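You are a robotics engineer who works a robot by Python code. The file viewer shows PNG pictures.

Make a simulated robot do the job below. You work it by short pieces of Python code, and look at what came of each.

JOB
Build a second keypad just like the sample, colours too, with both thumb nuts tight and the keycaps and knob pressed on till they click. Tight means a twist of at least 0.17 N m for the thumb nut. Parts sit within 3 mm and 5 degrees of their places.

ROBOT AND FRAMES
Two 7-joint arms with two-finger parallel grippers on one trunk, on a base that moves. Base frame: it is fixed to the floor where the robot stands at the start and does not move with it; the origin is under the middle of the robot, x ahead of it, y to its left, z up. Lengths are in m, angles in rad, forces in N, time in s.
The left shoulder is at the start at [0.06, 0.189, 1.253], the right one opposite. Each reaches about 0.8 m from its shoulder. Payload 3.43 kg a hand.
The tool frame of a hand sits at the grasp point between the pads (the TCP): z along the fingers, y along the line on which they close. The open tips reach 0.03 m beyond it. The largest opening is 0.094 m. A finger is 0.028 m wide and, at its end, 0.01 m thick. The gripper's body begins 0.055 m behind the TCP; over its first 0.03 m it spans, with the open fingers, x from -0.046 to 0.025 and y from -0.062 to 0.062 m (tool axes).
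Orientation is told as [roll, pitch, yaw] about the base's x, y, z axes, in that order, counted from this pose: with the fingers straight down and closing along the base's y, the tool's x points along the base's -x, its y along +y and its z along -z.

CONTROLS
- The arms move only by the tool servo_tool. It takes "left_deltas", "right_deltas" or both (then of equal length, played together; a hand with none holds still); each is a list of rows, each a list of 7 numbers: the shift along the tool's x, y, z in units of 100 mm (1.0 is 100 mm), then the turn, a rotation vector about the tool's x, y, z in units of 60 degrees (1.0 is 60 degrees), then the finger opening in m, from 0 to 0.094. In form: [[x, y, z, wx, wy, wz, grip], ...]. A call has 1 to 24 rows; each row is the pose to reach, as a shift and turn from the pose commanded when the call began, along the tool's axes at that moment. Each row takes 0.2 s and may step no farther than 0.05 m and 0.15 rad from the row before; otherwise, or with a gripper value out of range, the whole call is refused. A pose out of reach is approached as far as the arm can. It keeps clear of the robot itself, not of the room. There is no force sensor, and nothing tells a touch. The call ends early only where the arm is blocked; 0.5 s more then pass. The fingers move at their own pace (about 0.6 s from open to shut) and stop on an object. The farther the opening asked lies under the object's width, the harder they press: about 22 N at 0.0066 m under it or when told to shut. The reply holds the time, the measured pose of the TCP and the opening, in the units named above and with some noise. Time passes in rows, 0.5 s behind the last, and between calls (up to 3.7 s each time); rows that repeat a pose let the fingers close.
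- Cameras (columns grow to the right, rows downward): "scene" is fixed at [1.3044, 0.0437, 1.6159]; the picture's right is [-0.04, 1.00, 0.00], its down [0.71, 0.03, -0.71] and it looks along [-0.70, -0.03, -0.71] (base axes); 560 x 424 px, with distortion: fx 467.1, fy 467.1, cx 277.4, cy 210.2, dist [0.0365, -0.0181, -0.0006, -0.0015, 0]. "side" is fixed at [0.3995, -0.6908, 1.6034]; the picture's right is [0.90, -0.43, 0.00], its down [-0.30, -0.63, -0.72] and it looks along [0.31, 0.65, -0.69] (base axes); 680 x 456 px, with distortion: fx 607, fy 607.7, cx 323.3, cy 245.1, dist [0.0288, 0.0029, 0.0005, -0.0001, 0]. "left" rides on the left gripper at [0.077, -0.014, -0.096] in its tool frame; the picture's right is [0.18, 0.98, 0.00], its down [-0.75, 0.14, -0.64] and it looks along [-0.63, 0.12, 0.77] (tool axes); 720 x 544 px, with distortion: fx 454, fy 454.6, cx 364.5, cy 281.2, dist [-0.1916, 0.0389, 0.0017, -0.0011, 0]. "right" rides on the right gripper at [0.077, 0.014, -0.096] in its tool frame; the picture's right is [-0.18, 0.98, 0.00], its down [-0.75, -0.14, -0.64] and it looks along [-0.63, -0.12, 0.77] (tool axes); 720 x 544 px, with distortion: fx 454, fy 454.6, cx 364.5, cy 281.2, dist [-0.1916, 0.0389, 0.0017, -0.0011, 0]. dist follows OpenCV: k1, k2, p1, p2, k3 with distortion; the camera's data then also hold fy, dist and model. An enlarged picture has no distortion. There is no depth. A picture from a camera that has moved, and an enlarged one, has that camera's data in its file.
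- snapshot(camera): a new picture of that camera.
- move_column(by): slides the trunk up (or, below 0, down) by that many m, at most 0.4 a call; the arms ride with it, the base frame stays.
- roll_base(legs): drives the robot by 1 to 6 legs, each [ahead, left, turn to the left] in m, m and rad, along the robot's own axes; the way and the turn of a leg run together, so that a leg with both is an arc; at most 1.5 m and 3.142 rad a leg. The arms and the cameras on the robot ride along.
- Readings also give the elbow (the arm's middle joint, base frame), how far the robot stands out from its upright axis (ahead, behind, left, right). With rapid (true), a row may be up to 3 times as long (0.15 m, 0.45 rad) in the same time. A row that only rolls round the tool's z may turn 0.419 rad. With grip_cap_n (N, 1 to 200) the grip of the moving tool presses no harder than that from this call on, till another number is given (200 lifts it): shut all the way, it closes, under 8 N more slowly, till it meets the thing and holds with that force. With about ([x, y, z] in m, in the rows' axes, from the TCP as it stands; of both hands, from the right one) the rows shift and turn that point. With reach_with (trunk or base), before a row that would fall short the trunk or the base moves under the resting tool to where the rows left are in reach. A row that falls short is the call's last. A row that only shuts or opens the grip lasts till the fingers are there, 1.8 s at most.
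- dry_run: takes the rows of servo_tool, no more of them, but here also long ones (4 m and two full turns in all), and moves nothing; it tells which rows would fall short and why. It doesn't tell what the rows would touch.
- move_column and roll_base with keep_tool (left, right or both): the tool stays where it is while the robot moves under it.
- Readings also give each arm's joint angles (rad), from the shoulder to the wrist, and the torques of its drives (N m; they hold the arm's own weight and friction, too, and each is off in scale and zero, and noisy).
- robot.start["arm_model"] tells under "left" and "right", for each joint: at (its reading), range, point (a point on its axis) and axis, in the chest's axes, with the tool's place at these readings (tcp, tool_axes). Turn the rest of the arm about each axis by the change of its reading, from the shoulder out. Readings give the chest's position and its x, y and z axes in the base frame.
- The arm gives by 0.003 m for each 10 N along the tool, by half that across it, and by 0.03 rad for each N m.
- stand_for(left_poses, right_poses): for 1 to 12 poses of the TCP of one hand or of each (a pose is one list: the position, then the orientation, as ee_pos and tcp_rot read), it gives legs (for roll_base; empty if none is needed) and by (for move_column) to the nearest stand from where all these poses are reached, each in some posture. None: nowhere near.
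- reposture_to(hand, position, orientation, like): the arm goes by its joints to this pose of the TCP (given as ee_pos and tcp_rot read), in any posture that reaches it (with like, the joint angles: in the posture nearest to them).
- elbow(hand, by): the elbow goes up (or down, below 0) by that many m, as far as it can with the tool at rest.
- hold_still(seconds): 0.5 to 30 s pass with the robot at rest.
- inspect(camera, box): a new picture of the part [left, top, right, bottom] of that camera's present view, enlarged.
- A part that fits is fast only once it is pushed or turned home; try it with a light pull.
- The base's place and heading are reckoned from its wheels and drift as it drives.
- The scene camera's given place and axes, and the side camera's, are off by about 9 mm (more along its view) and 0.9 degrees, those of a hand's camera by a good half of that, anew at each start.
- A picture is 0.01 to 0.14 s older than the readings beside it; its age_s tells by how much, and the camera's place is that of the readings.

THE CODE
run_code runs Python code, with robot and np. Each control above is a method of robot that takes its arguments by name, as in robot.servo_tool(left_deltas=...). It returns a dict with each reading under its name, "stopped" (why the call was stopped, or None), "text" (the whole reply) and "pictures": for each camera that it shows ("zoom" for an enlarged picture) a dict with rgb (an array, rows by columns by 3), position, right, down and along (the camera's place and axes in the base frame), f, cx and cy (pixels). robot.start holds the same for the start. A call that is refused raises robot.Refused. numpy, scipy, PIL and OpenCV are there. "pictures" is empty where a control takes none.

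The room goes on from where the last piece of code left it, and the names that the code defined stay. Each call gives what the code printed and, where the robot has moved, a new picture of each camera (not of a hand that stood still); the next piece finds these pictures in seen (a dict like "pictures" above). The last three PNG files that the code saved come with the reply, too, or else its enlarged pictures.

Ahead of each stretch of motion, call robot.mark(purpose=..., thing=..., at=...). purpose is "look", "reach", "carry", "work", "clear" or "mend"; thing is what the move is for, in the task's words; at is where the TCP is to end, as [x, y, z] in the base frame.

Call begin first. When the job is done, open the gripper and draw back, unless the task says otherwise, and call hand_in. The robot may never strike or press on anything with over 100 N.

Request:
begin()

```text
The code runs in /workdir/runs/start0.
time_s: 0.0
left_ee_pos: [0.4847, 0.2029, 1.0825]
left_tcp_rot: [0.0, 0.001, 0.001]
left_width: 0.094
left_joint angles: [0.033, 0.527, 0.311, 1.593, 0.0, 0.71, -0.033]
left_joint torques: [0.63, -13.55, -7.9, -4.44, 0.23, -0.11, -0.09]
left_elbow: [0.281, 0.1969, 1.4689]
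right_ee_pos: [0.3299, -0.1143, 1.1494]
right_tcp_rot: [-0.001, 0.002, -0.001]
right_width: 0.0939
right_joint angles: [-0.269, 0.045, 0.272, 2.183, 0.0, 0.639, 0.269]
right_joint torques: [0.55, -6.86, -6.95, -3.72, 0.07, 0.02, -0.07]
right_elbow: [0.1462, -0.1614, 1.5518]
trunk travel left (down, up): [-0.825, 0.165]
robot x, y, heading: [-0.0002, -0.0026, -0.0]
stands out: [0.531, 0.23, 0.265, 0.269]
chest position: [0.0008, -0.0, 1.2521]
chest axes: [[1.0, 0.0, -0.0015], [0.0, 1.0, -0.0002], [0.0015, 0.0002, 1.0]]
at 0 s; pictures: scene, right, left, side
```

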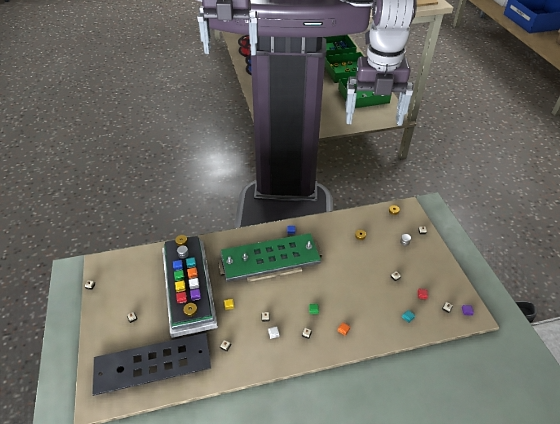

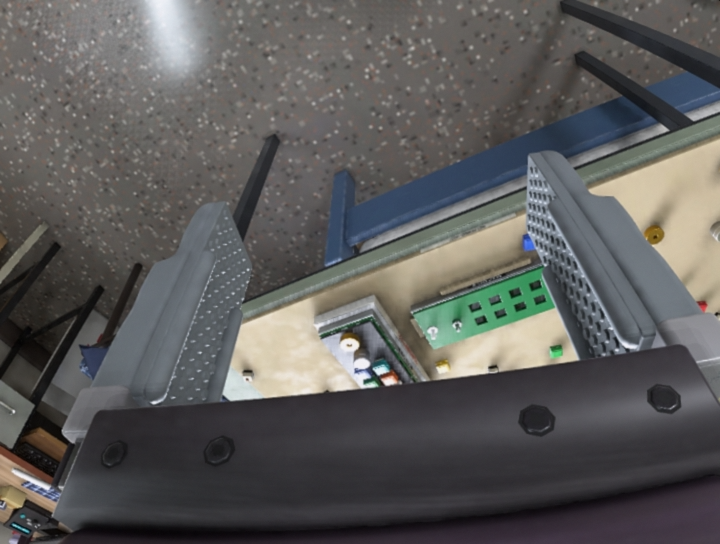

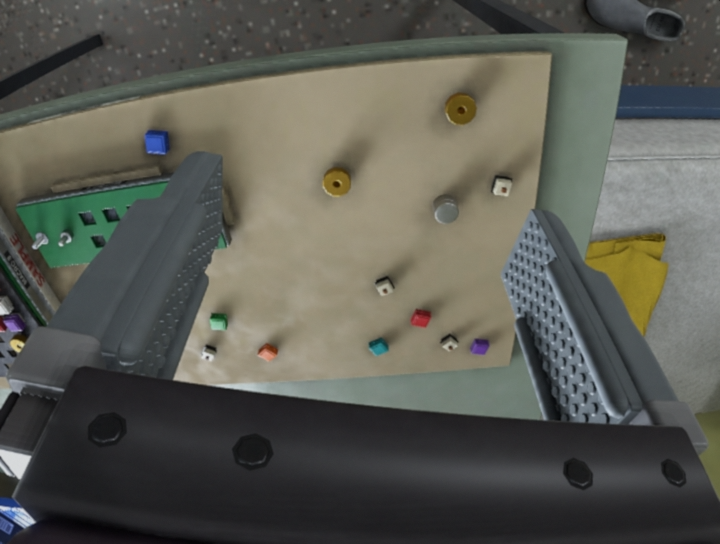

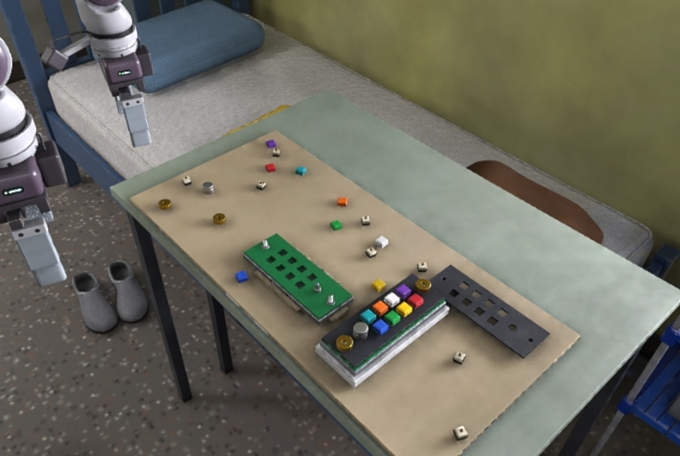

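```python
import numpy as np, cv2
from PIL import Image
print(robot.start.keys())
for k,v in robot.start['pictures'].items():
    print(k,{a:b for a,b in v.items() if a!='rgb'})
print(robot.start['arm_model'])
print(robot.start['text'])
r=robot.inspect(camera='side',box=[300,240,480,400])
print({a:b for a,b in r['pictures']['zoom'].items() if a!='rgb'}, r['pictures']['zoom']['rgb'].shape)
r=robot.inspect(camera='side',box=[225,215,375,335])
r=robot.inspect(camera='scene',box=[140,220,240,345])
```

```text
dict_keys(['stopped', 'text', 'time_s', 'left_ee_pos', 'left_tcp_rot', 'left_width', 'left_joint angles', 'left_joint torques', 'left_elbow', 'right_ee_pos', 'right_tcp_rot', 'right_width', 'right_joint angles', 'right_joint torques', 'right_elbow', 'trunk travel left (down, up)', 'robot x, y, heading', 'stands out', 'chest position', 'chest axes', 'pictures', 'arm_model'])
scene {'position': array([1.3044, 0.0437, 1.6159]), 'right': array([-0.0449,  0.999 ,  0.    ]), 'down': array([ 0.7082,  0.0318, -0.7053]), 'along': array([-0.7046, -0.0317, -0.7089]), 'f': 467.1, 'cx': 277.4, 'cy': 210.2, 'fy': 467.1, 'dist': array([ 0.0365, -0.0181, -0.0006, -0.0015,  0.    ]), 'model': 'radial', 'age_s': 0.063}
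right {'position': array([ 0.2554, -0.1004,  1.2445]), 'right': array([1.842e-01, 9.829e-01, 6.000e-04]), 'down': array([ 0.7548, -0.1419,  0.6404]), 'along': array([ 0.6295, -0.1175, -0.7681]), 'f': 454.0, 'cx': 364.5, 'cy': 281.2, 'fy': 454.6, 'dist': array([-0.1916,  0.0389,  0.0017, -0.0011,  0.    ]), 'model': 'radial', 'age_s': 0.019}
left {'position': array([0.4095, 0.1889, 1.1793]), 'right': array([-0.184 ,  0.9829,  0.0015]), 'down': array([0.7548, 0.1403, 0.6408]), 'along': array([ 0.6296,  0.119 , -0.7678]), 'f': 454.0, 'cx': 364.5, 'cy': 281.2, 'fy': 454.6, 'dist': array([-0.1916,  0.0389,  0.0017, -0.0011,  0.    ]), 'model': 'radial', 'age_s': 0.034}
side {'position': array([ 0.3995, -0.6908,  1.6034]), 'right': array([ 0.9037, -0.4282,  0.    ]), 'down': array([-0.297 , -0.6269, -0.7203]), 'along': array([ 0.3084,  0.6509, -0.6937]), 'f': 607.0, 'cx': 323.3, 'cy': 245.1, 'fy': 607.7, 'dist': array([ 0.0288,  0.0029,  0.0005, -0.0001,  0.    ]), 'model': 'radial', 'age_s': 0.093}
{'left': {'at': [0.03264, 0.52691, 0.31049, 1.59436, 0.0, 0.70965, -0.03264], 'range': [[-2.25147, 2.25147], [-0.31416, 2.70526], [-0.45379, 1.65806], [0.03491, 2.56563], [-2.86234, 2.86234], [-2.00713, 0.95993], [-3.00197, 3.00197]], 'point': [[0.0583, 0.1886, -0.0995], [0.0582, 0.1885, 0.0005], [0.1378, 0.1911, 0.1379], [0.2787, 0.1957, 0.2186], [0.3615, 0.1984, 0.1757], [0.4815, 0.2023, 0.0364], [0.4816, 0.2024, -0.0336]], 'axis': [[-0.0015, -0.0002, 1.0], [-0.0326, 0.9995, 0.0002], [-0.0326, 0.9995, 0.0002], [-0.0326, 0.9995, 0.0002], [-0.6525, -0.0214, 0.7574], [-0.0326, 0.9995, 0.0002], [-0.0017, -0.0003, 1.0]], 'slides': [False, False, False, False, False, False, False], 'tcp': [0.4818, 0.2024, -0.1686], 'tool_axes': [[-1.0, 0.0, -0.0017], [0.0, 1.0, 0.0003], [0.0017, 0.0003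, -1.0]]}, 'right': {'at': [-0.26878, 0.04573, 0.27279, 2.18341, -0.00035, 0.63949, 0.26896], 'range': [[-2.25147, 2.25147], [-0.31416, 2.70526], [-0.45379, 1.65806], [0.03491, 2.56563], [-2.86234, 2.86234], [-2.00713, 0.95993], [-3.00197, 3.00197]], 'point': [[0.0583, -0.1891, -0.0996], [0.0582, -0.1891, 0.0004], [0.0649, -0.1872, 0.1591], [0.1444, -0.1653, 0.2991], [0.2211, -0.1442, 0.2505], [0.3272, -0.115, 0.1031], [0.3273, -0.115, 0.0331]], 'axis': [[0.0015, 0.0002, -1.0], [-0.2656, 0.9641, -0.0002], [-0.2656, 0.9641, -0.0002], [-0.2656, 0.9641, -0.0002], [0.5767, 0.1588, -0.8014], [-0.2659, 0.964, -0.0003], [0.0018, 0.0001, -1.0]], 'slides': [False, False, False, False, False, False, False], 'tcp': [0.3275, -0.1149, -0.1019], 'tool_axes': [[-1.0, -0.0001, -0.0018], [-0.0001, 1.0, 0.0001], [0.0018, 0.0001, -1.0]]}}
time_s: 0.0
left_ee_pos: [0.4847, 0.2029, 1.0825]
left_tcp_rot: [0.0, 0.001, 0.001]
left_width: 0.094
left_joint angles: [0.033, 0.527, 0.311, 1.593, 0.0, 0.71, -0.033]
left_joint torques: [0.63, -13.55, -7.9, -4.44, 0.23, -0.11, -0.09]
left_elbow: [0.281, 0.1969, 1.4689]
right_ee_pos: [0.3299, -0.1143, 1.1494]
right_tcp_rot: [-0.001, 0.002, -0.001]
right_width: 0.0939
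right_joint angles: [-0.269, 0.045, 0.272, 2.183, 0.0, 0.639, 0.269]
right_joint torques: [0.55, -6.86, -6.95, -3.72, 0.07, 0.02, -0.07]
right_elbow: [0.1462, -0.1614, 1.5518]
trunk travel left (down, up): [-0.825, 0.165]
robot x, y, heading: [-0.0002, -0.0026, -0.0]
stands out: [0.531, 0.23, 0.265, 0.269]
chest position: [0.0008, -0.0, 1.2521]
chest axes: [[1.0, 0.0, -0.0015], [0.0, 1.0, -0.0002], [0.0015, 0.0002, 1.0]]
{'position': array([ 0.3995, -0.6908,  1.6034]), 'right': array([ 0.9037, -0.4282,  0.    ]), 'down': array([-0.297 , -0.6269, -0.7203]), 'along': array([ 0.3084,  0.6509, -0.6937]), 'f': 1733.5, 'cx': 149.9, 'cy': 14.4, 'age_s': 0.093} (455, 680, 3)
at 0 s; pictures: 002_zoom.png, 003_zoom.png, 004_zoom.png
```

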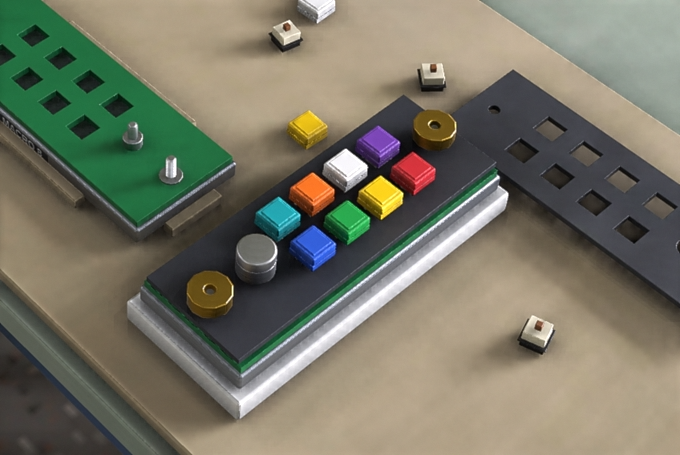

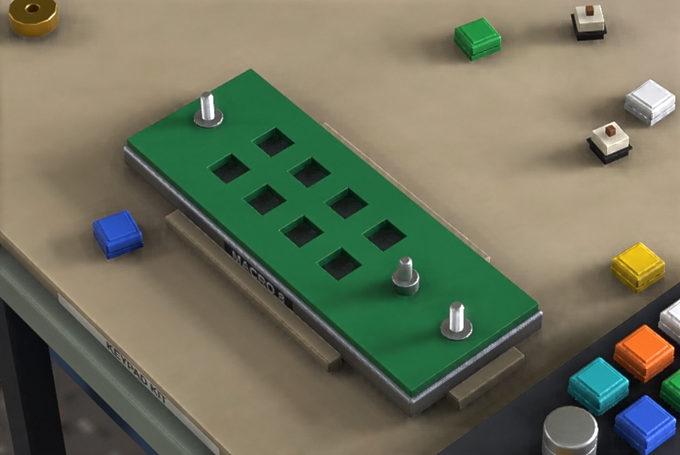

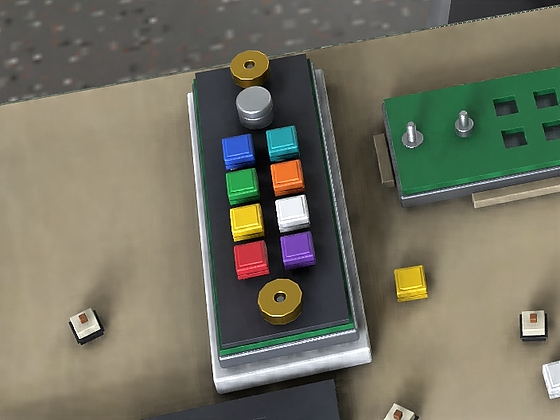

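```python
Z={}
def zoom(cam,box,name=None):
    r=robot.inspect(camera=cam,box=box)
    p=r['pictures']['zoom']
    if name: Z[name]=p
    return p
zoom('side',[425,255,565,365],'side_plate')
zoom('scene',[85,320,220,405],'scene_plate')
zoom('scene',[205,215,335,300],'scene_base')
```

```text
at 0 s; pictures: 005_zoom.png, 006_zoom.png, 007_zoom.png
```

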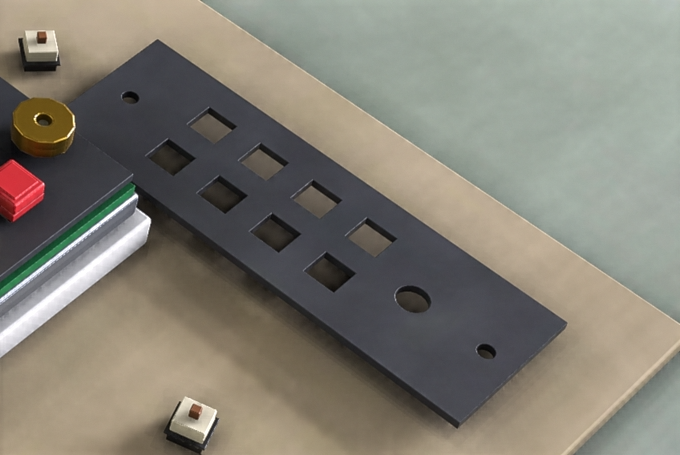

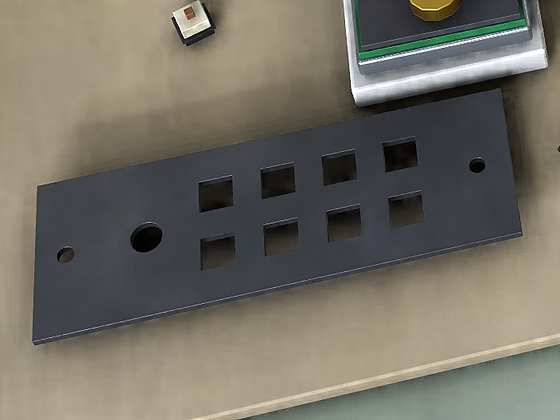

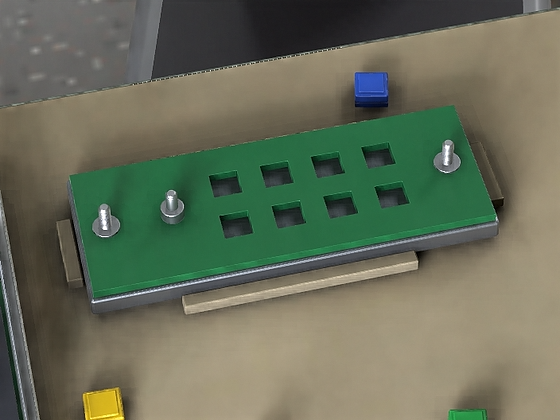

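```python
zoom('side',[145,130,315,235],'side_left')
zoom('left',[300,80,540,240],'left_a')
zoom('left',[345,265,505,370],'left_b')
```

```text
at 0 s; pictures: 008_zoom.png, 009_zoom.png, 010_zoom.png
```

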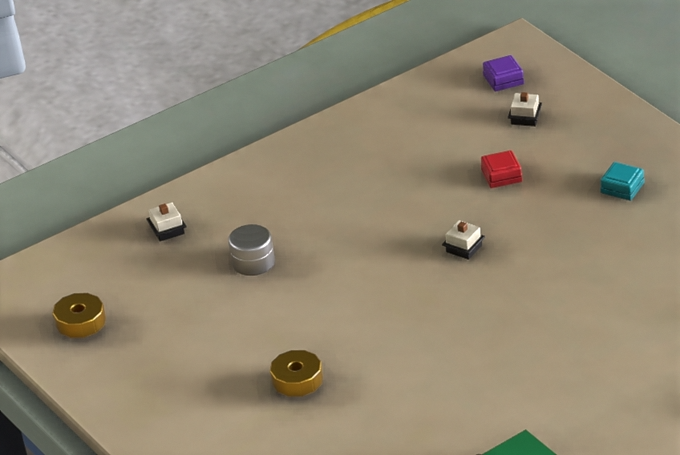

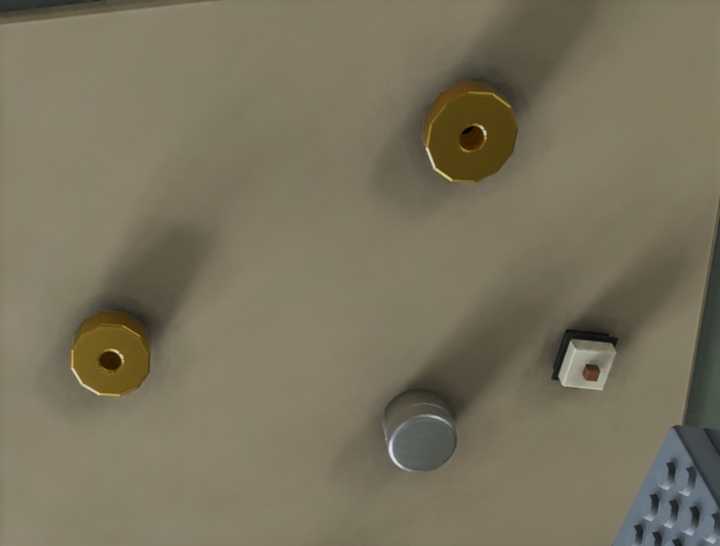

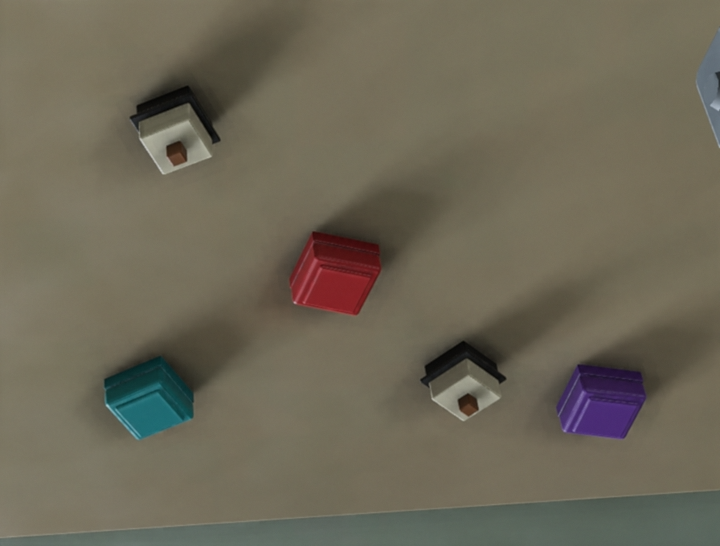

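```python
zoom('side',[430,335,490,375],'side_sw1')
zoom('side',[310,310,400,390],'side_samp_a')
zoom('side',[285,270,365,330],'side_base_a')
import os
print(os.listdir('.'))
```

```text
['now.json', '.link', '.new', '.mark', '.shown', 'printed.txt', 'pics']
at 0 s; pictures: 011_zoom.png, 012_zoom.png, 013_zoom.png
```

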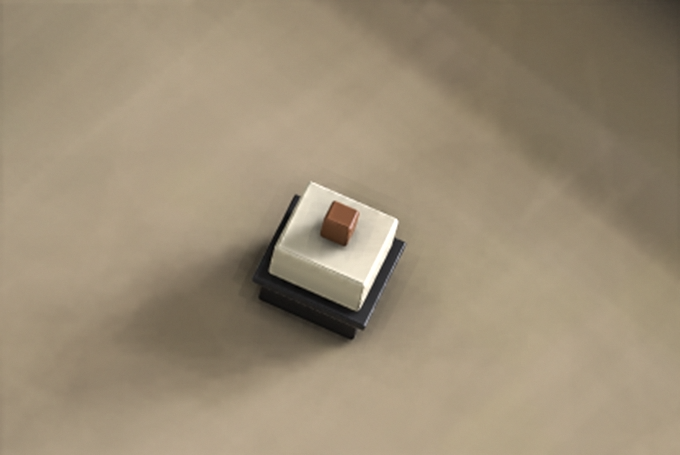

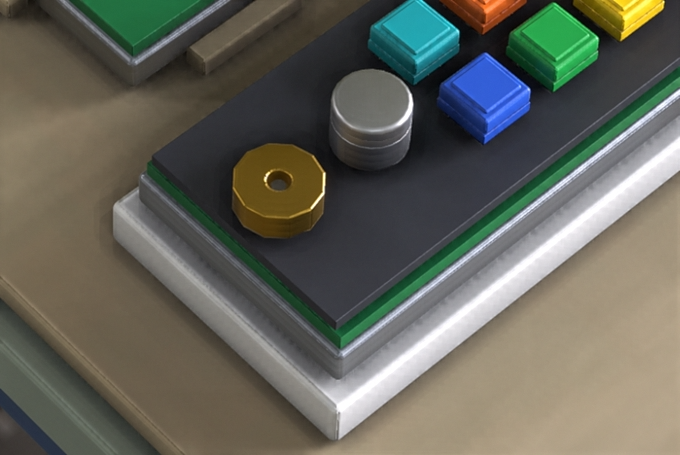

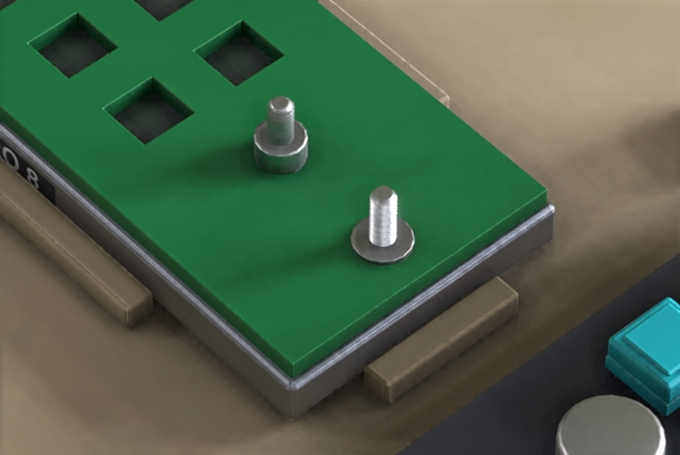

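```python
import time
def mosaic(cam,box,scale=6,tile=None):
    """undistorted mosaic of the region box (in raw pixel coords)"""
    W,H={'side':(680,456),'scene':(560,424),'left':(720,544),'right':(720,544)}[cam]
    f0={'side':607.,'scene':467.1,'left':454.,'right':454.}[cam]
    tw,th=W/scale,H/scale
    l,t,r,b=box
    nx=max(1,int(np.ceil((r-l-tw)/(tw*0.85)))+1); ny=max(1,int(np.ceil((b-t-th)/(th*0.85)))+1)
    xs=np.linspace(l,r-tw,nx) if nx>1 else [(l+r-tw)/2]
    ys=np.linspace(t,b-th,ny) if ny>1 else [(t+b-th)/2]
    tiles=[]
    for y in ys:
        for x in xs:
            x=min(max(x,0),W-tw); y=min(max(y,0),H-th)
            p=robot.inspect(camera=cam,box=[int(round(x)),int(round(y)),int(round(x+tw)),int(round(y+th))])['pictures']['zoom']
            tiles.append(p)
    F=f0*scale
    ex=[]
    for p in tiles:
        h,w=p['rgb'].shape[:2]
        ex.append([(-p['cx'])/p['f'],(-p['cy'])/p['f'],(w-1-p['cx'])/p['f'],(h-1-p['cy'])/p['f']])
    ex=np.array(ex)
    x0,y0=ex[:,0].min(),ex[:,1].min(); x1,y1=ex[:,2].max(),ex[:,3].max()
    cx,cy=-x0*F,-y0*F
    Wm,Hm=int((x1-x0)*F)+1,int((y1-y0)*F)+1
    acc=np.zeros((Hm,Wm,3),np.float32); wt=np.zeros((Hm,Wm),np.float32)
    for p in tiles:
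        h,w=p['rgb'].shape[:2]
        s=F/p['f']
        M=np.array([[s,0,cx-s*p['cx']],[0,s,cy-s*p['cy']]])
        wx=np.minimum(np.arange(w)+1,w-np.arange(w)); wy=np.minimum(np.arange(h)+1,h-np.arange(h))
        ww=(np.minimum(wx[None,:],wy[:,None]).astype(np.float32))**2
        a=cv2.warpAffine(p['rgb'].astype(np.float32),M,(Wm,Hm),flags=cv2.INTER_CUBIC,borderMode=cv2.BORDER_REPLICATE)
        w2=cv2.warpAffine(ww,M,(Wm,Hm),flags=cv2.INTER_LINEAR)
        acc+=a*w2[...,None]; wt+=w2
    img=np.clip(acc/np.maximum(wt,1e-6)[...,None],0,255).astype(np.uint8)
    p=tiles[0]
    return dict(rgb=img,f=F,cx=cx,cy=cy,position=p['position'],right=p['right'],down=p['down'],along=p['along'],cam=cam,n=len(tiles))
t=time.time()
M0={}
M0['side']=mosaic('side',[120,120,600,456]); print(time.time()-t,M0['side']['rgb'].shape,M0['side']['n'])
M0['scene']=mosaic('scene',[60,180,520,424]); print(time.time()-t,M0['scene']['rgb'].shape)
Image.fromarray(cv2.resize(M0['scene']['rgb'],None,fx=.5,fy=.5,interpolation=cv2.INTER_AREA)).save('m_scene.png')
Image.fromarray(cv2.resize(M0['side']['rgb'],None,fx=.5,fy=.5,interpolation=cv2.INTER_AREA)).save('m_side.png')
```

```text
29.16143298149109 (2011, 2873, 3) 30
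46.557599782943726 (1456, 2755, 3)
at 0 s; pictures: m_scene.png, m_side.png
```

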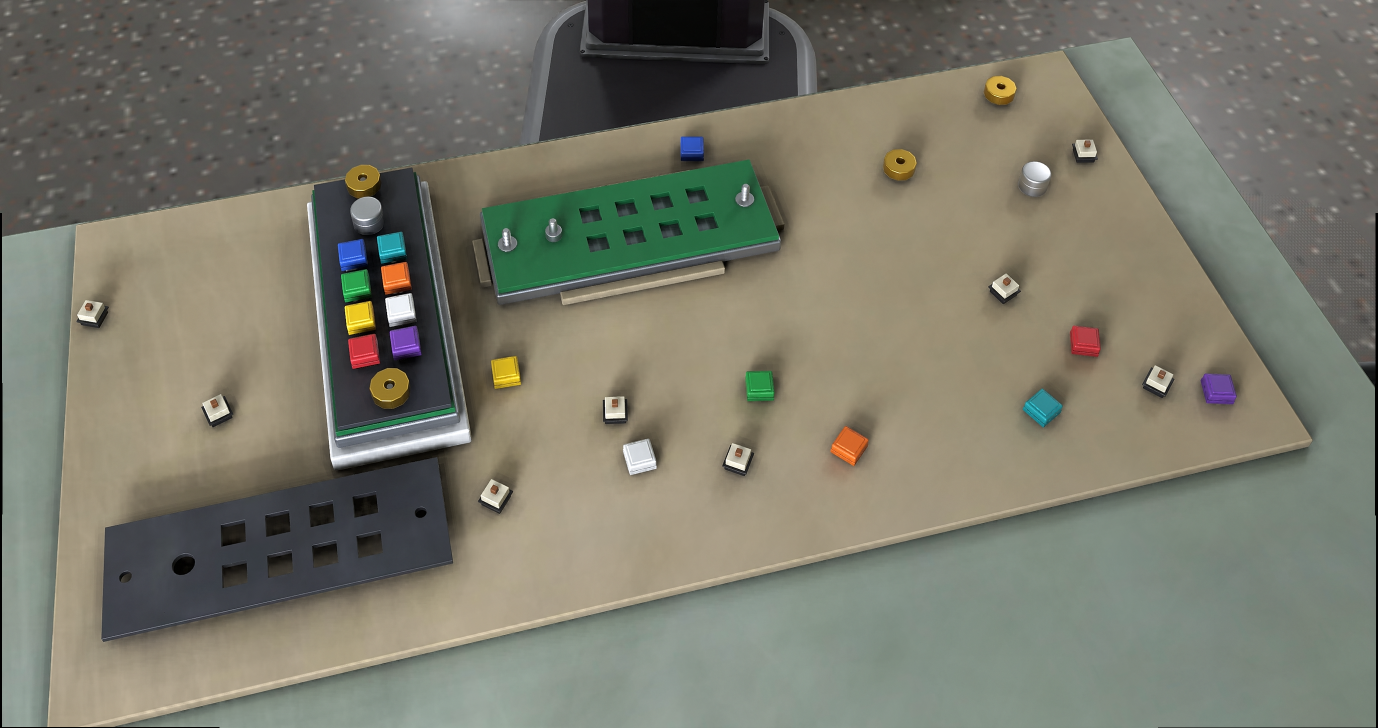

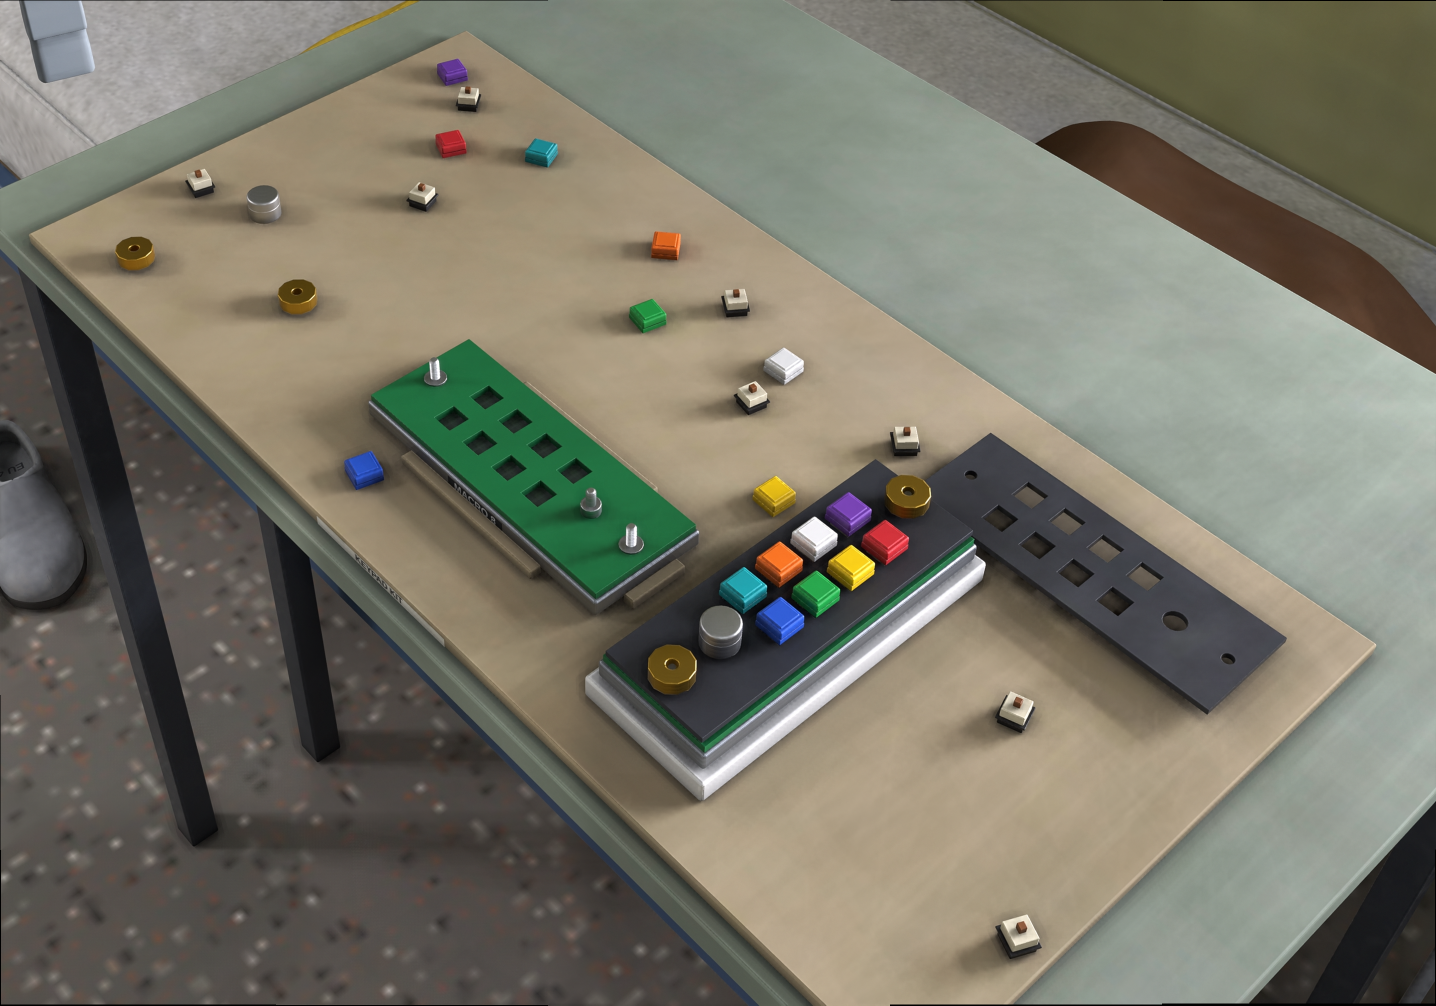

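```python
M0['left']=mosaic('left',[0,40,570,400],scale=4); print(M0['left']['rgb'].shape)
M0['right']=mosaic('right',[220,200,720,410],scale=4); print(M0['right']['rgb'].shape)
Image.fromarray(cv2.resize(M0['left']['rgb'],None,fx=.5,fy=.5,interpolation=cv2.INTER_AREA)).save('m_left.png')
Image.fromarray(cv2.resize(M0['right']['rgb'],None,fx=.5,fy=.5,interpolation=cv2.INTER_AREA)).save('m_right.png')
```

```text
(1805, 2747, 3)
(1060, 2270, 3)
at 0 s; pictures: m_left.png, m_right.png
```

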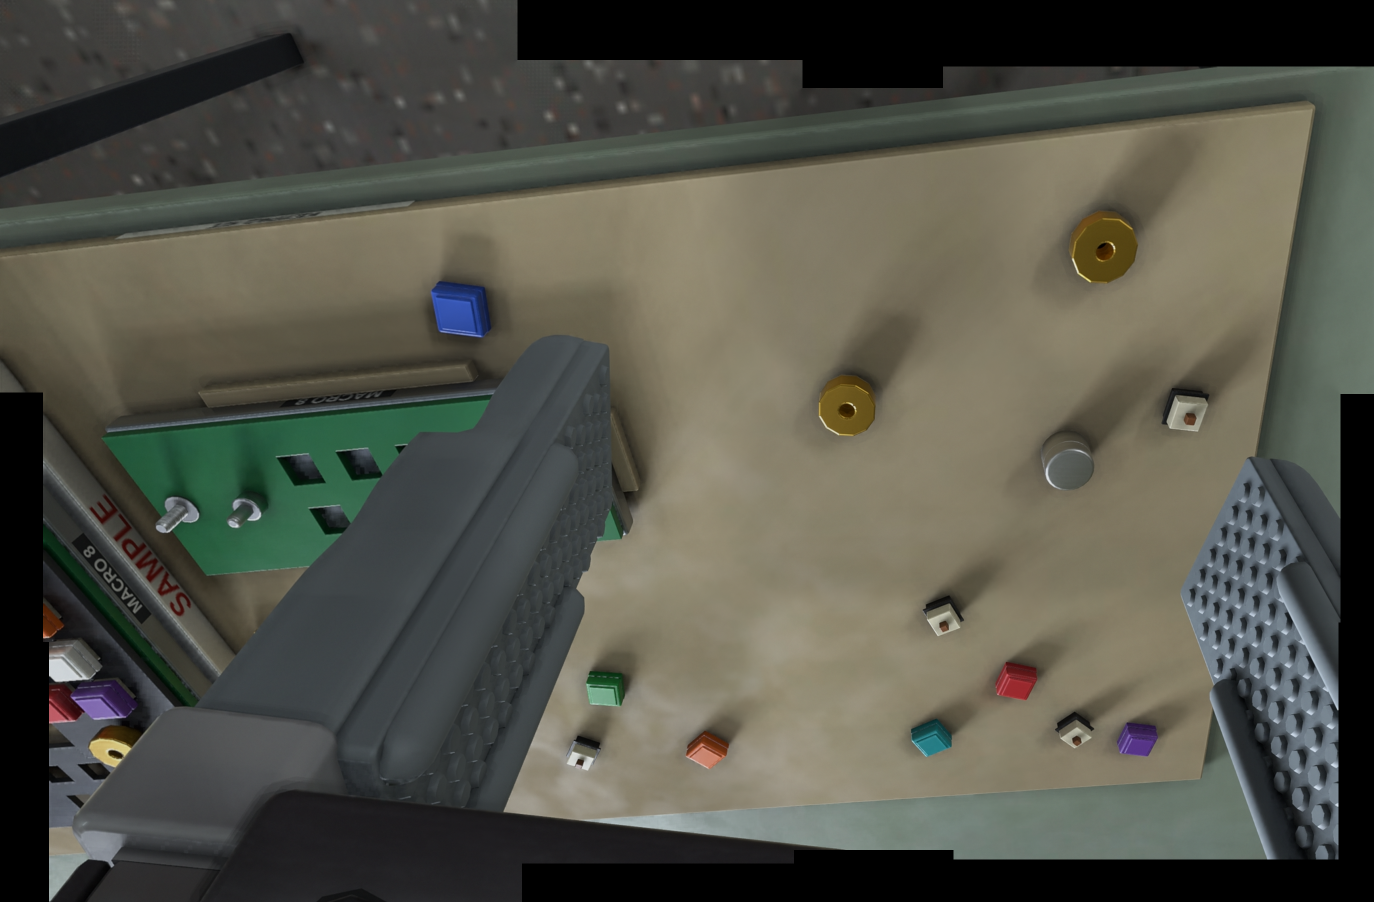

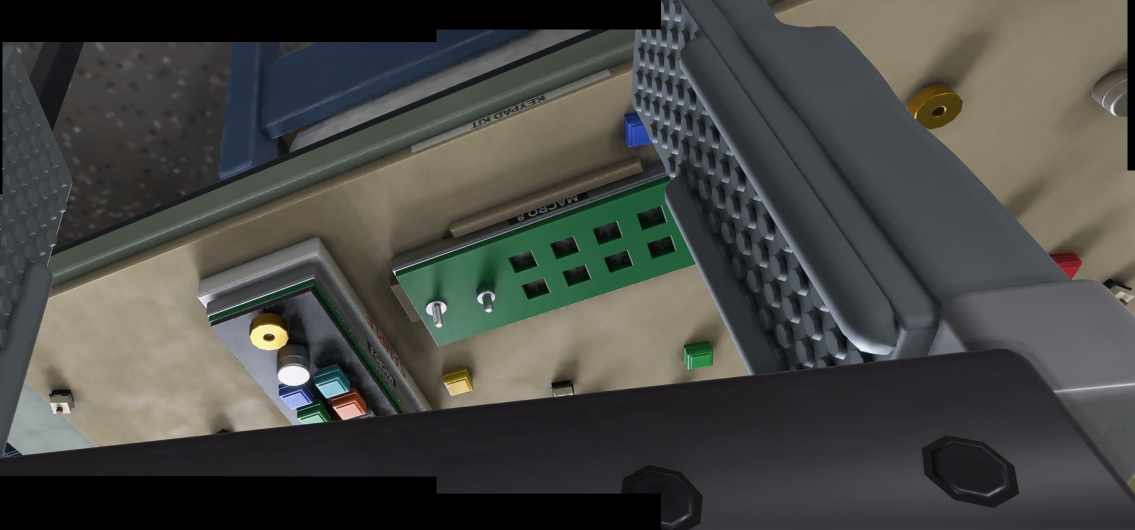

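```python
from scipy.optimize import least_squares
from scipy.spatial.transform import Rotation as Rot
np.set_printoptions(precision=4,suppress=True,linewidth=160)
obs0={
'scene':dict(nutA=(900,160),nutB=(1001,86),knob=(1036,172),s1=(89,305),s2=(215,402),s3=(494,487),s4=(615,401),s5=(738,451),s6=(1005,279),s7=(1160,373),s8=(1087,142),
  b00=(482,209),b01=(750,160),b11=(778,237),b10=(497,291),p00=(105,527),p11=(452,561),p10=(102,638),m01=(1063,51),m11=(1311,438),sn0=(362,177),sn1=(389,384)),
'side':dict(nutA=(297,291),nutB=(134,248),knob=(263,196),s1=(1022,926),s2=(1018,701),s3=(907,430),s4=(753,387),s5=(736,292),s6=(421,186),s7=(468,89),s8=(198,172),
  b00=(597,594),b01=(371,398),b11=(469,339),b10=(696,525),p00=(1207,709),p11=(991,433),p10=(1286,637),m01=(30,235),m11=(467,31),sn0=(672,664),sn1=(908,491)),
'left':dict(nutA=(847,410),nutB=(1105,251),knob=(1071,469),s5=(579,764),s6=(944,628),s7=(1077,742),s8=(1190,420),b00=(104,437),b10=(208,575),b11=(622,538),m01=(1314,106),m11=(1200,778),sn1=(115,754)),
'right':dict(nutA=(938,111),s1=(60,411),b00=(395,276),b10=(441,347),sn0=(269,337))}
def camR(p):
    R=np.array([p['right'],p['down'],p['along']]).T
    U,_,Vt=np.linalg.svd(R); return U@Vt
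def campose(p,d=None):
    R=camR(p); c=np.array(p['position'],float)
    if d is not None:
        c=c+R@d[:3]; R=R@Rot.from_rotvec(d[3:]).as_matrix()
    return R,c
def proj(p,P,d=None):
    R,c=campose(p,d); q=(np.atleast_2d(P)-c)@R
    return np.stack([q[:,0]/q[:,2]*p['f']+p['cx'],q[:,1]/q[:,2]*p['f']+p['cy']],1)
def ray(p,uv,d=None):
    R,c=campose(p,d); v=R@np.array([(uv[0]-p['cx'])/p['f'],(uv[1]-p['cy'])/p['f'],1.]); return c,v/np.linalg.norm(v)
def tri(rays):
    A=np.zeros((3,3));b=np.zeros(3)
    for c,v in rays:
        Pm=np.eye(3)-np.outer(v,v);A+=Pm;b+=Pm@c
    return np.linalg.solve(A,b)
def onz(p,uv,z,d=None):
    c,v=ray(p,uv,d); return c+v*(z-c[2])/v[2]
names=list(obs0['scene']); cams=['scene','side','left','right']
P0=np.array([tri([ray(M0[c],np.array(obs0[c][n])*2+.5) for c in cams if n in obs0[c]]) for n in names])
def res(x):
    D=x[:24].reshape(4,6); P=x[24:].reshape(-1,3); r=[]
    for i,c in enumerate(cams):
        ns=list(obs0[c]); uv=np.array([obs0[c][n] for n in ns])*2+.5
        r+=list(((proj(M0[c],P[[names.index(n) for n in ns]],D[i])-uv)/1.5).ravel())
        s=1 if i<2 else .55
        r+=list(D[i,:3]/(np.array([.005,.005,.008])*s))+list(D[i,3:]/(.009*s))
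    zs=P[[names.index('s%d'%k) for k in range(1,9)],2]
    r+=list((zs-zs.mean())/.0003)
    zs=P[[names.index(k) for k in ['b00','b01','b10','b11']],2]
    r+=list((zs-zs.mean())/.0003)
    return np.array(r)
s=least_squares(res,np.r_[np.zeros(24),P0.ravel()],x_scale=.001)
D0={c:s.x[6*i:6*i+6] for i,c in enumerate(cams)}; PT=dict(zip(names,s.x[24:].reshape(-1,3)))
print(np.sqrt(np.mean(s.fun**2)))
for c in cams: print(c,D0[c])
for n in names: print(n,PT[n])
print(np.linalg.norm(PT['b00']-PT['b01']),np.linalg.norm(PT['b00']-PT['b10']),np.linalg.norm(PT['p10']-PT['p11']),np.linalg.norm(PT['p00']-PT['p10']),np.linalg.norm(PT['sn0']-PT['sn1']))
```

```text
0.6146176930733425
scene [ 0.0012 -0.0006 -0.0139 -0.0088 -0.0055 -0.0019]
side [-0.0045 -0.0026  0.0075 -0.0006  0.0026 -0.0047]
left [-0.0024 -0.0025  0.0045 -0.0032 -0.0011  0.0023]
right [ 0.0004  0.001  -0.0034 -0.0015 -0.0009 -0.0022]
nutA [0.5965 0.1977 0.8248]
nutB [0.513  0.2844 0.8248]
knob [0.6059 0.2992 0.827 ]
s1 [ 0.7606 -0.3749  0.8269]
s2 [ 0.8325 -0.2672  0.8268]
s3 [ 0.8846 -0.0762  0.827 ]
s4 [ 0.8192 -0.005   0.8269]
s5 [0.8512 0.0761 0.8267]
s6 [0.7075 0.2635 0.8271]
s7 [0.7796 0.3567 0.8268]
s8 [0.5735 0.3423 0.8271]
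b00 [ 0.6641 -0.1134  0.8294]
b01 [0.6055 0.0826 0.829 ]
b11 [0.6784 0.104  0.8293]
b10 [ 0.7362 -0.0919  0.8295]
p00 [ 0.9205 -0.3117  0.8233]
p11 [ 0.9318 -0.0959  0.8223]
p10 [ 0.9889 -0.2917  0.8231]
m01 [0.4548 0.3456 0.8102]
m11 [0.8152 0.4504 0.811 ]
sn0 [ 0.6672 -0.196   0.8651]
sn1 [ 0.8368 -0.1458  0.8647]
0.2045994125682655 0.07525566617861693 0.20392904707823398 0.07118391601657982 0.17693246661422507
at 0 s; pictures: none, as the robot has not moved
```

```python
def rectify(p,center,ang,size,res_=0.0002,d=None):
    """top view; image right = direction ang (rad, from base x), image up = ang+90deg"""
    w,h=int(size[0]/res_),int(size[1]/res_)
    u=np.array([np.cos(ang),np.sin(ang),0]); v=np.array([-np.sin(ang),np.cos(ang),0])
    X,Y=np.meshgrid((np.arange(w)-(w-1)/2)*res_,-(np.arange(h)-(h-1)/2)*res_)
    P=np.array(center)[None]+X.reshape(-1,1)*u+Y.reshape(-1,1)*v
    uv=proj(p,P,d).astype(np.float32).reshape(h,w,2)
    return cv2.remap(p['rgb'],uv[...,0],uv[...,1],cv2.INTER_CUBIC)
def grid(img,res_,step=0.01):
    img=img.copy(); h,w=img.shape[:2]
    n=int(w*res_/2/step)
    for i in range(-n,n+1):
        x=int(round((w-1)/2+i*step/res_)); cv2.line(img,(x,0),(x,8),(255,255,0),1); cv2.putText(img,'%g'%round(i*step*1000,1),(x-8,20),0,.35,(255,255,0),1)
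    n=int(h*res_/2/step)
    for i in range(-n,n+1):
        y=int(round((h-1)/2-i*step/res_)); cv2.line(img,(0,y),(8,y),(255,255,0),1); cv2.putText(img,'%g'%round(i*step*1000,1),(10,y+4),0,.35,(255,255,0),1)
    return img
def save(img,name): Image.fromarray(np.ascontiguousarray(img)).save(name)
bc=np.mean([PT[k] for k in ['b00','b01','b10','b11']],0); dv=PT['b00']+PT['b10']-PT['b01']-PT['b11']; ba=np.arctan2(dv[1],dv[0]); print(bc,np.degrees(ba))
save(np.vstack([grid(rectify(M0[c],bc,ba,(.24,.1),d=D0[c]),.0002) for c in ['side','scene']]),'a.png')
pc=(PT['p00']+PT['p11'])/2; dv=PT['p10']-PT['p11']; pa=np.arctan2(dv[1],dv[0]); print(pc,np.degrees(pa))
im=np.vstack([grid(rectify(M0[c],pc,pa,(.24,.1),d=D0[c]),.0002) for c in ['side','scene']])
save((255*(im/255.)**.6).astype(np.uint8),'b.png')
```

```text
[ 0.671  -0.0047  0.8293] -73.44279436573923
[ 0.9262 -0.2038  0.8228] -73.75714035825148
at 0 s; pictures: a.png, b.png
```

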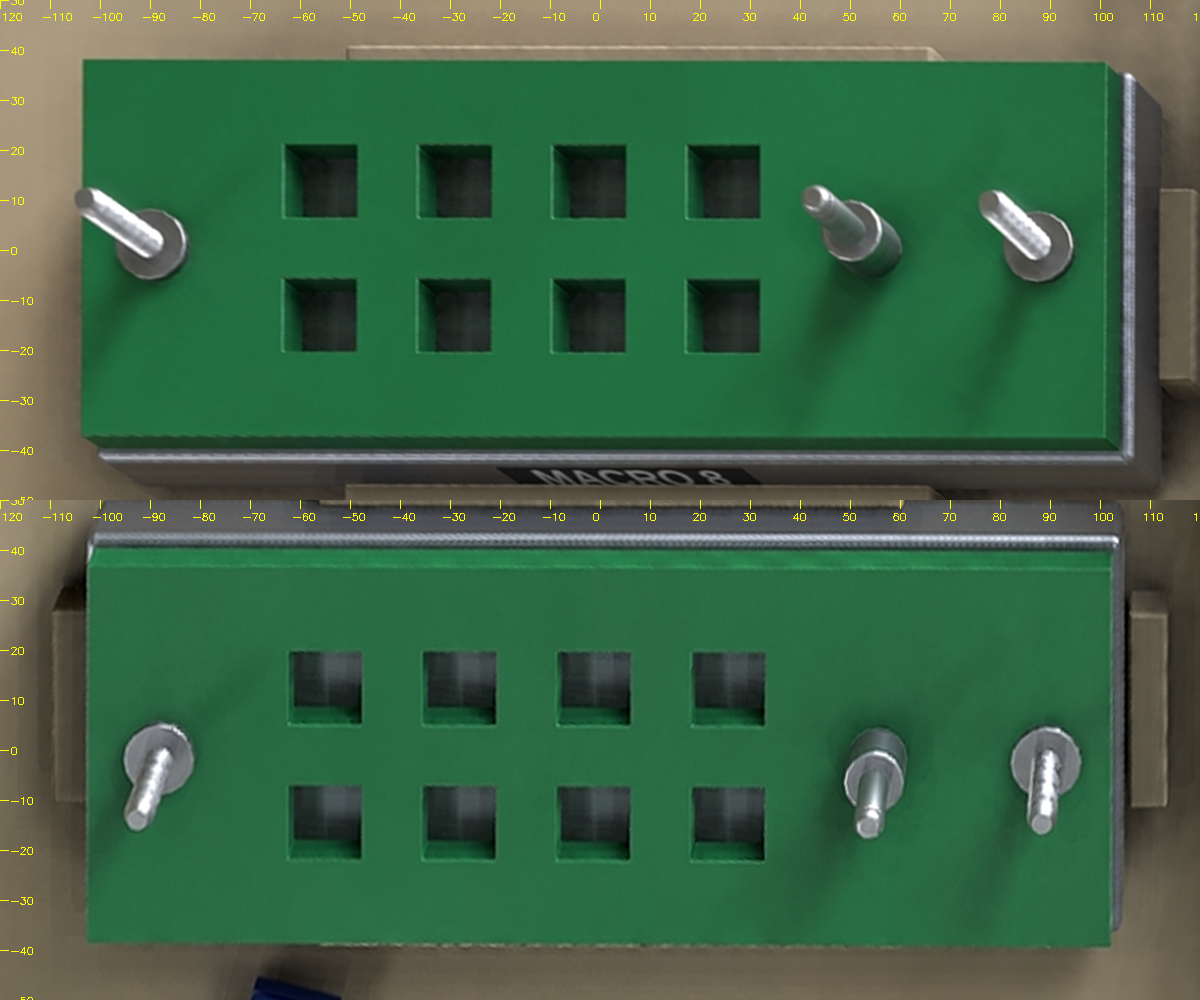

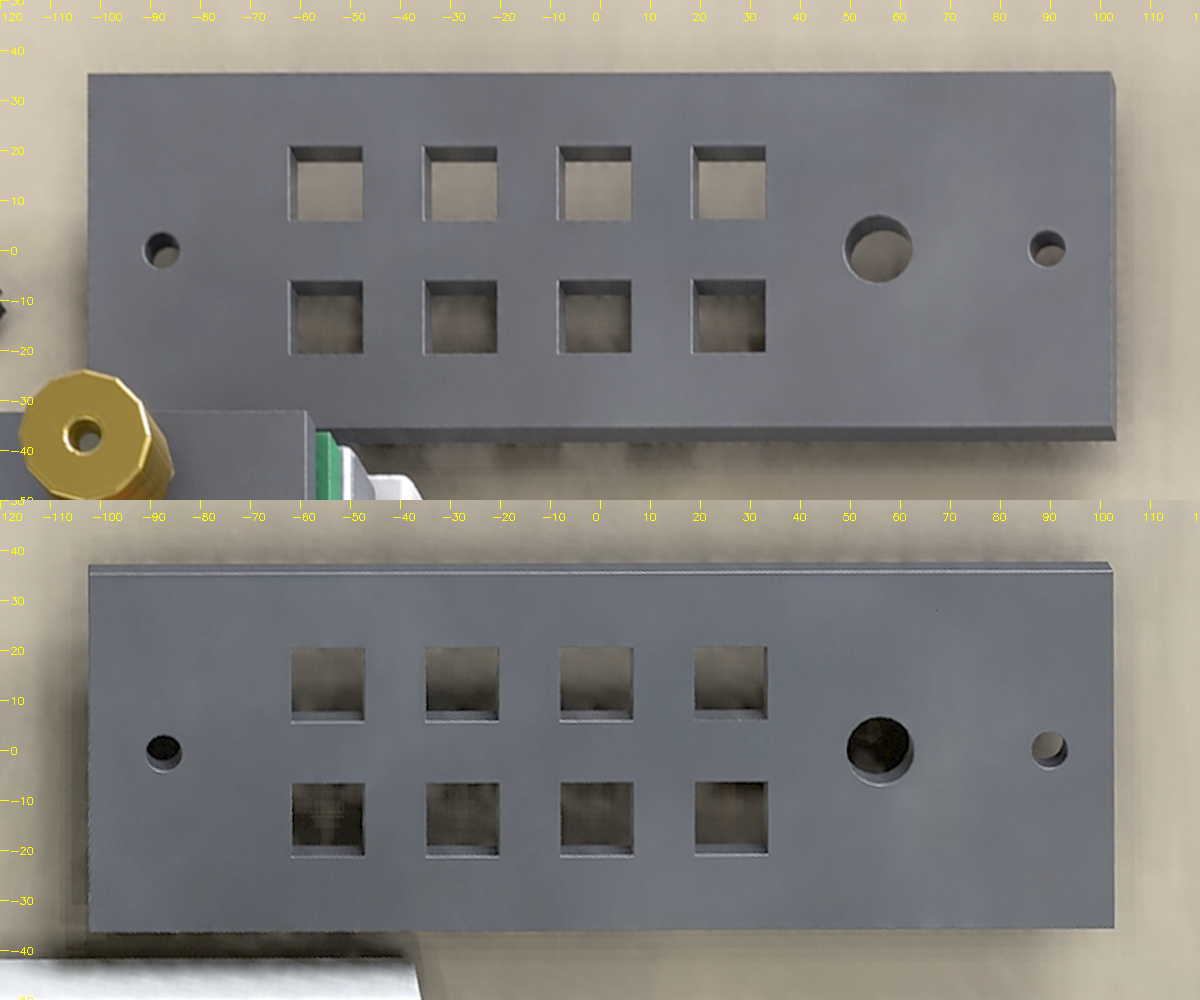

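```python
F0={}
F0['side_r']=mosaic('side',[0,170,113,300]); F0['side_l']=mosaic('side',[80,50,193,160])
F0['scene_l']=mosaic('scene',[335,50,428,130]); F0['scene_r']=mosaic('scene',[185,0,278,70])
st=robot.start
def Rtool(rpy): return Rot.from_euler('xyz',rpy).as_matrix()@np.diag([-1.,1,-1])
def drawsegs(img,p,segs,d=None,col=(255,0,0),off=(0,0),sc=1):
    for a,b in segs:
        uv=(proj(p,np.array([a,b]),d)-off)*sc+(sc-1)/2
        cv2.line(img,tuple(int(round(x*16)) for x in uv[0]),tuple(int(round(x*16)) for x in uv[1]),col,1,cv2.LINE_AA,4)
def boxsegs(lo,hi):
    S=[]
    for ax in range(3):
        o=[i for i in range(3) if i!=ax]
        for a in (0,1):
            for b in (0,1):
                p=np.zeros(3);q=np.zeros(3);p[ax]=lo[ax];q[ax]=hi[ax]
                p[o[0]]=q[o[0]]=(lo,hi)[a][o[0]];p[o[1]]=q[o[1]]=(lo,hi)[b][o[1]]
                S.append((p,q))
    return S
def fingersegs(w): return boxsegs([-.014,w/2,0],[.014,w/2+.01,.03])+boxsegs([-.014,-w/2-.01,0],[.014,-w/2,.03])
def tf(segs,R,t): return [(R@a+t,R@b+t) for a,b in segs]
ims=[]
for k,h in [('side_r','right'),('side_l','left'),('scene_l','left'),('scene_r','right')]:
    im=F0[k]['rgb'].copy()
    drawsegs(im,F0[k],tf(fingersegs(.094),Rtool(st[h+'_tcp_rot']),np.array(st[h+'_ee_pos'])),D0[F0[k]['cam']])
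    ims.append(im)
def hcat(ims):
    H=max(i.shape[0] for i in ims); return np.hstack([np.pad(i,((0,H-i.shape[0]),(0,2),(0,0))) for i in ims])
def vcat(ims):
    W=max(i.shape[1] for i in ims); return np.vstack([np.pad(i,((0,2),(0,W-i.shape[1]),(0,0))) for i in ims])
save(hcat(ims[:2]),'a.png'); save(hcat(ims[2:]),'b.png')
```

```text
at 0 s; pictures: a.png, b.png
```

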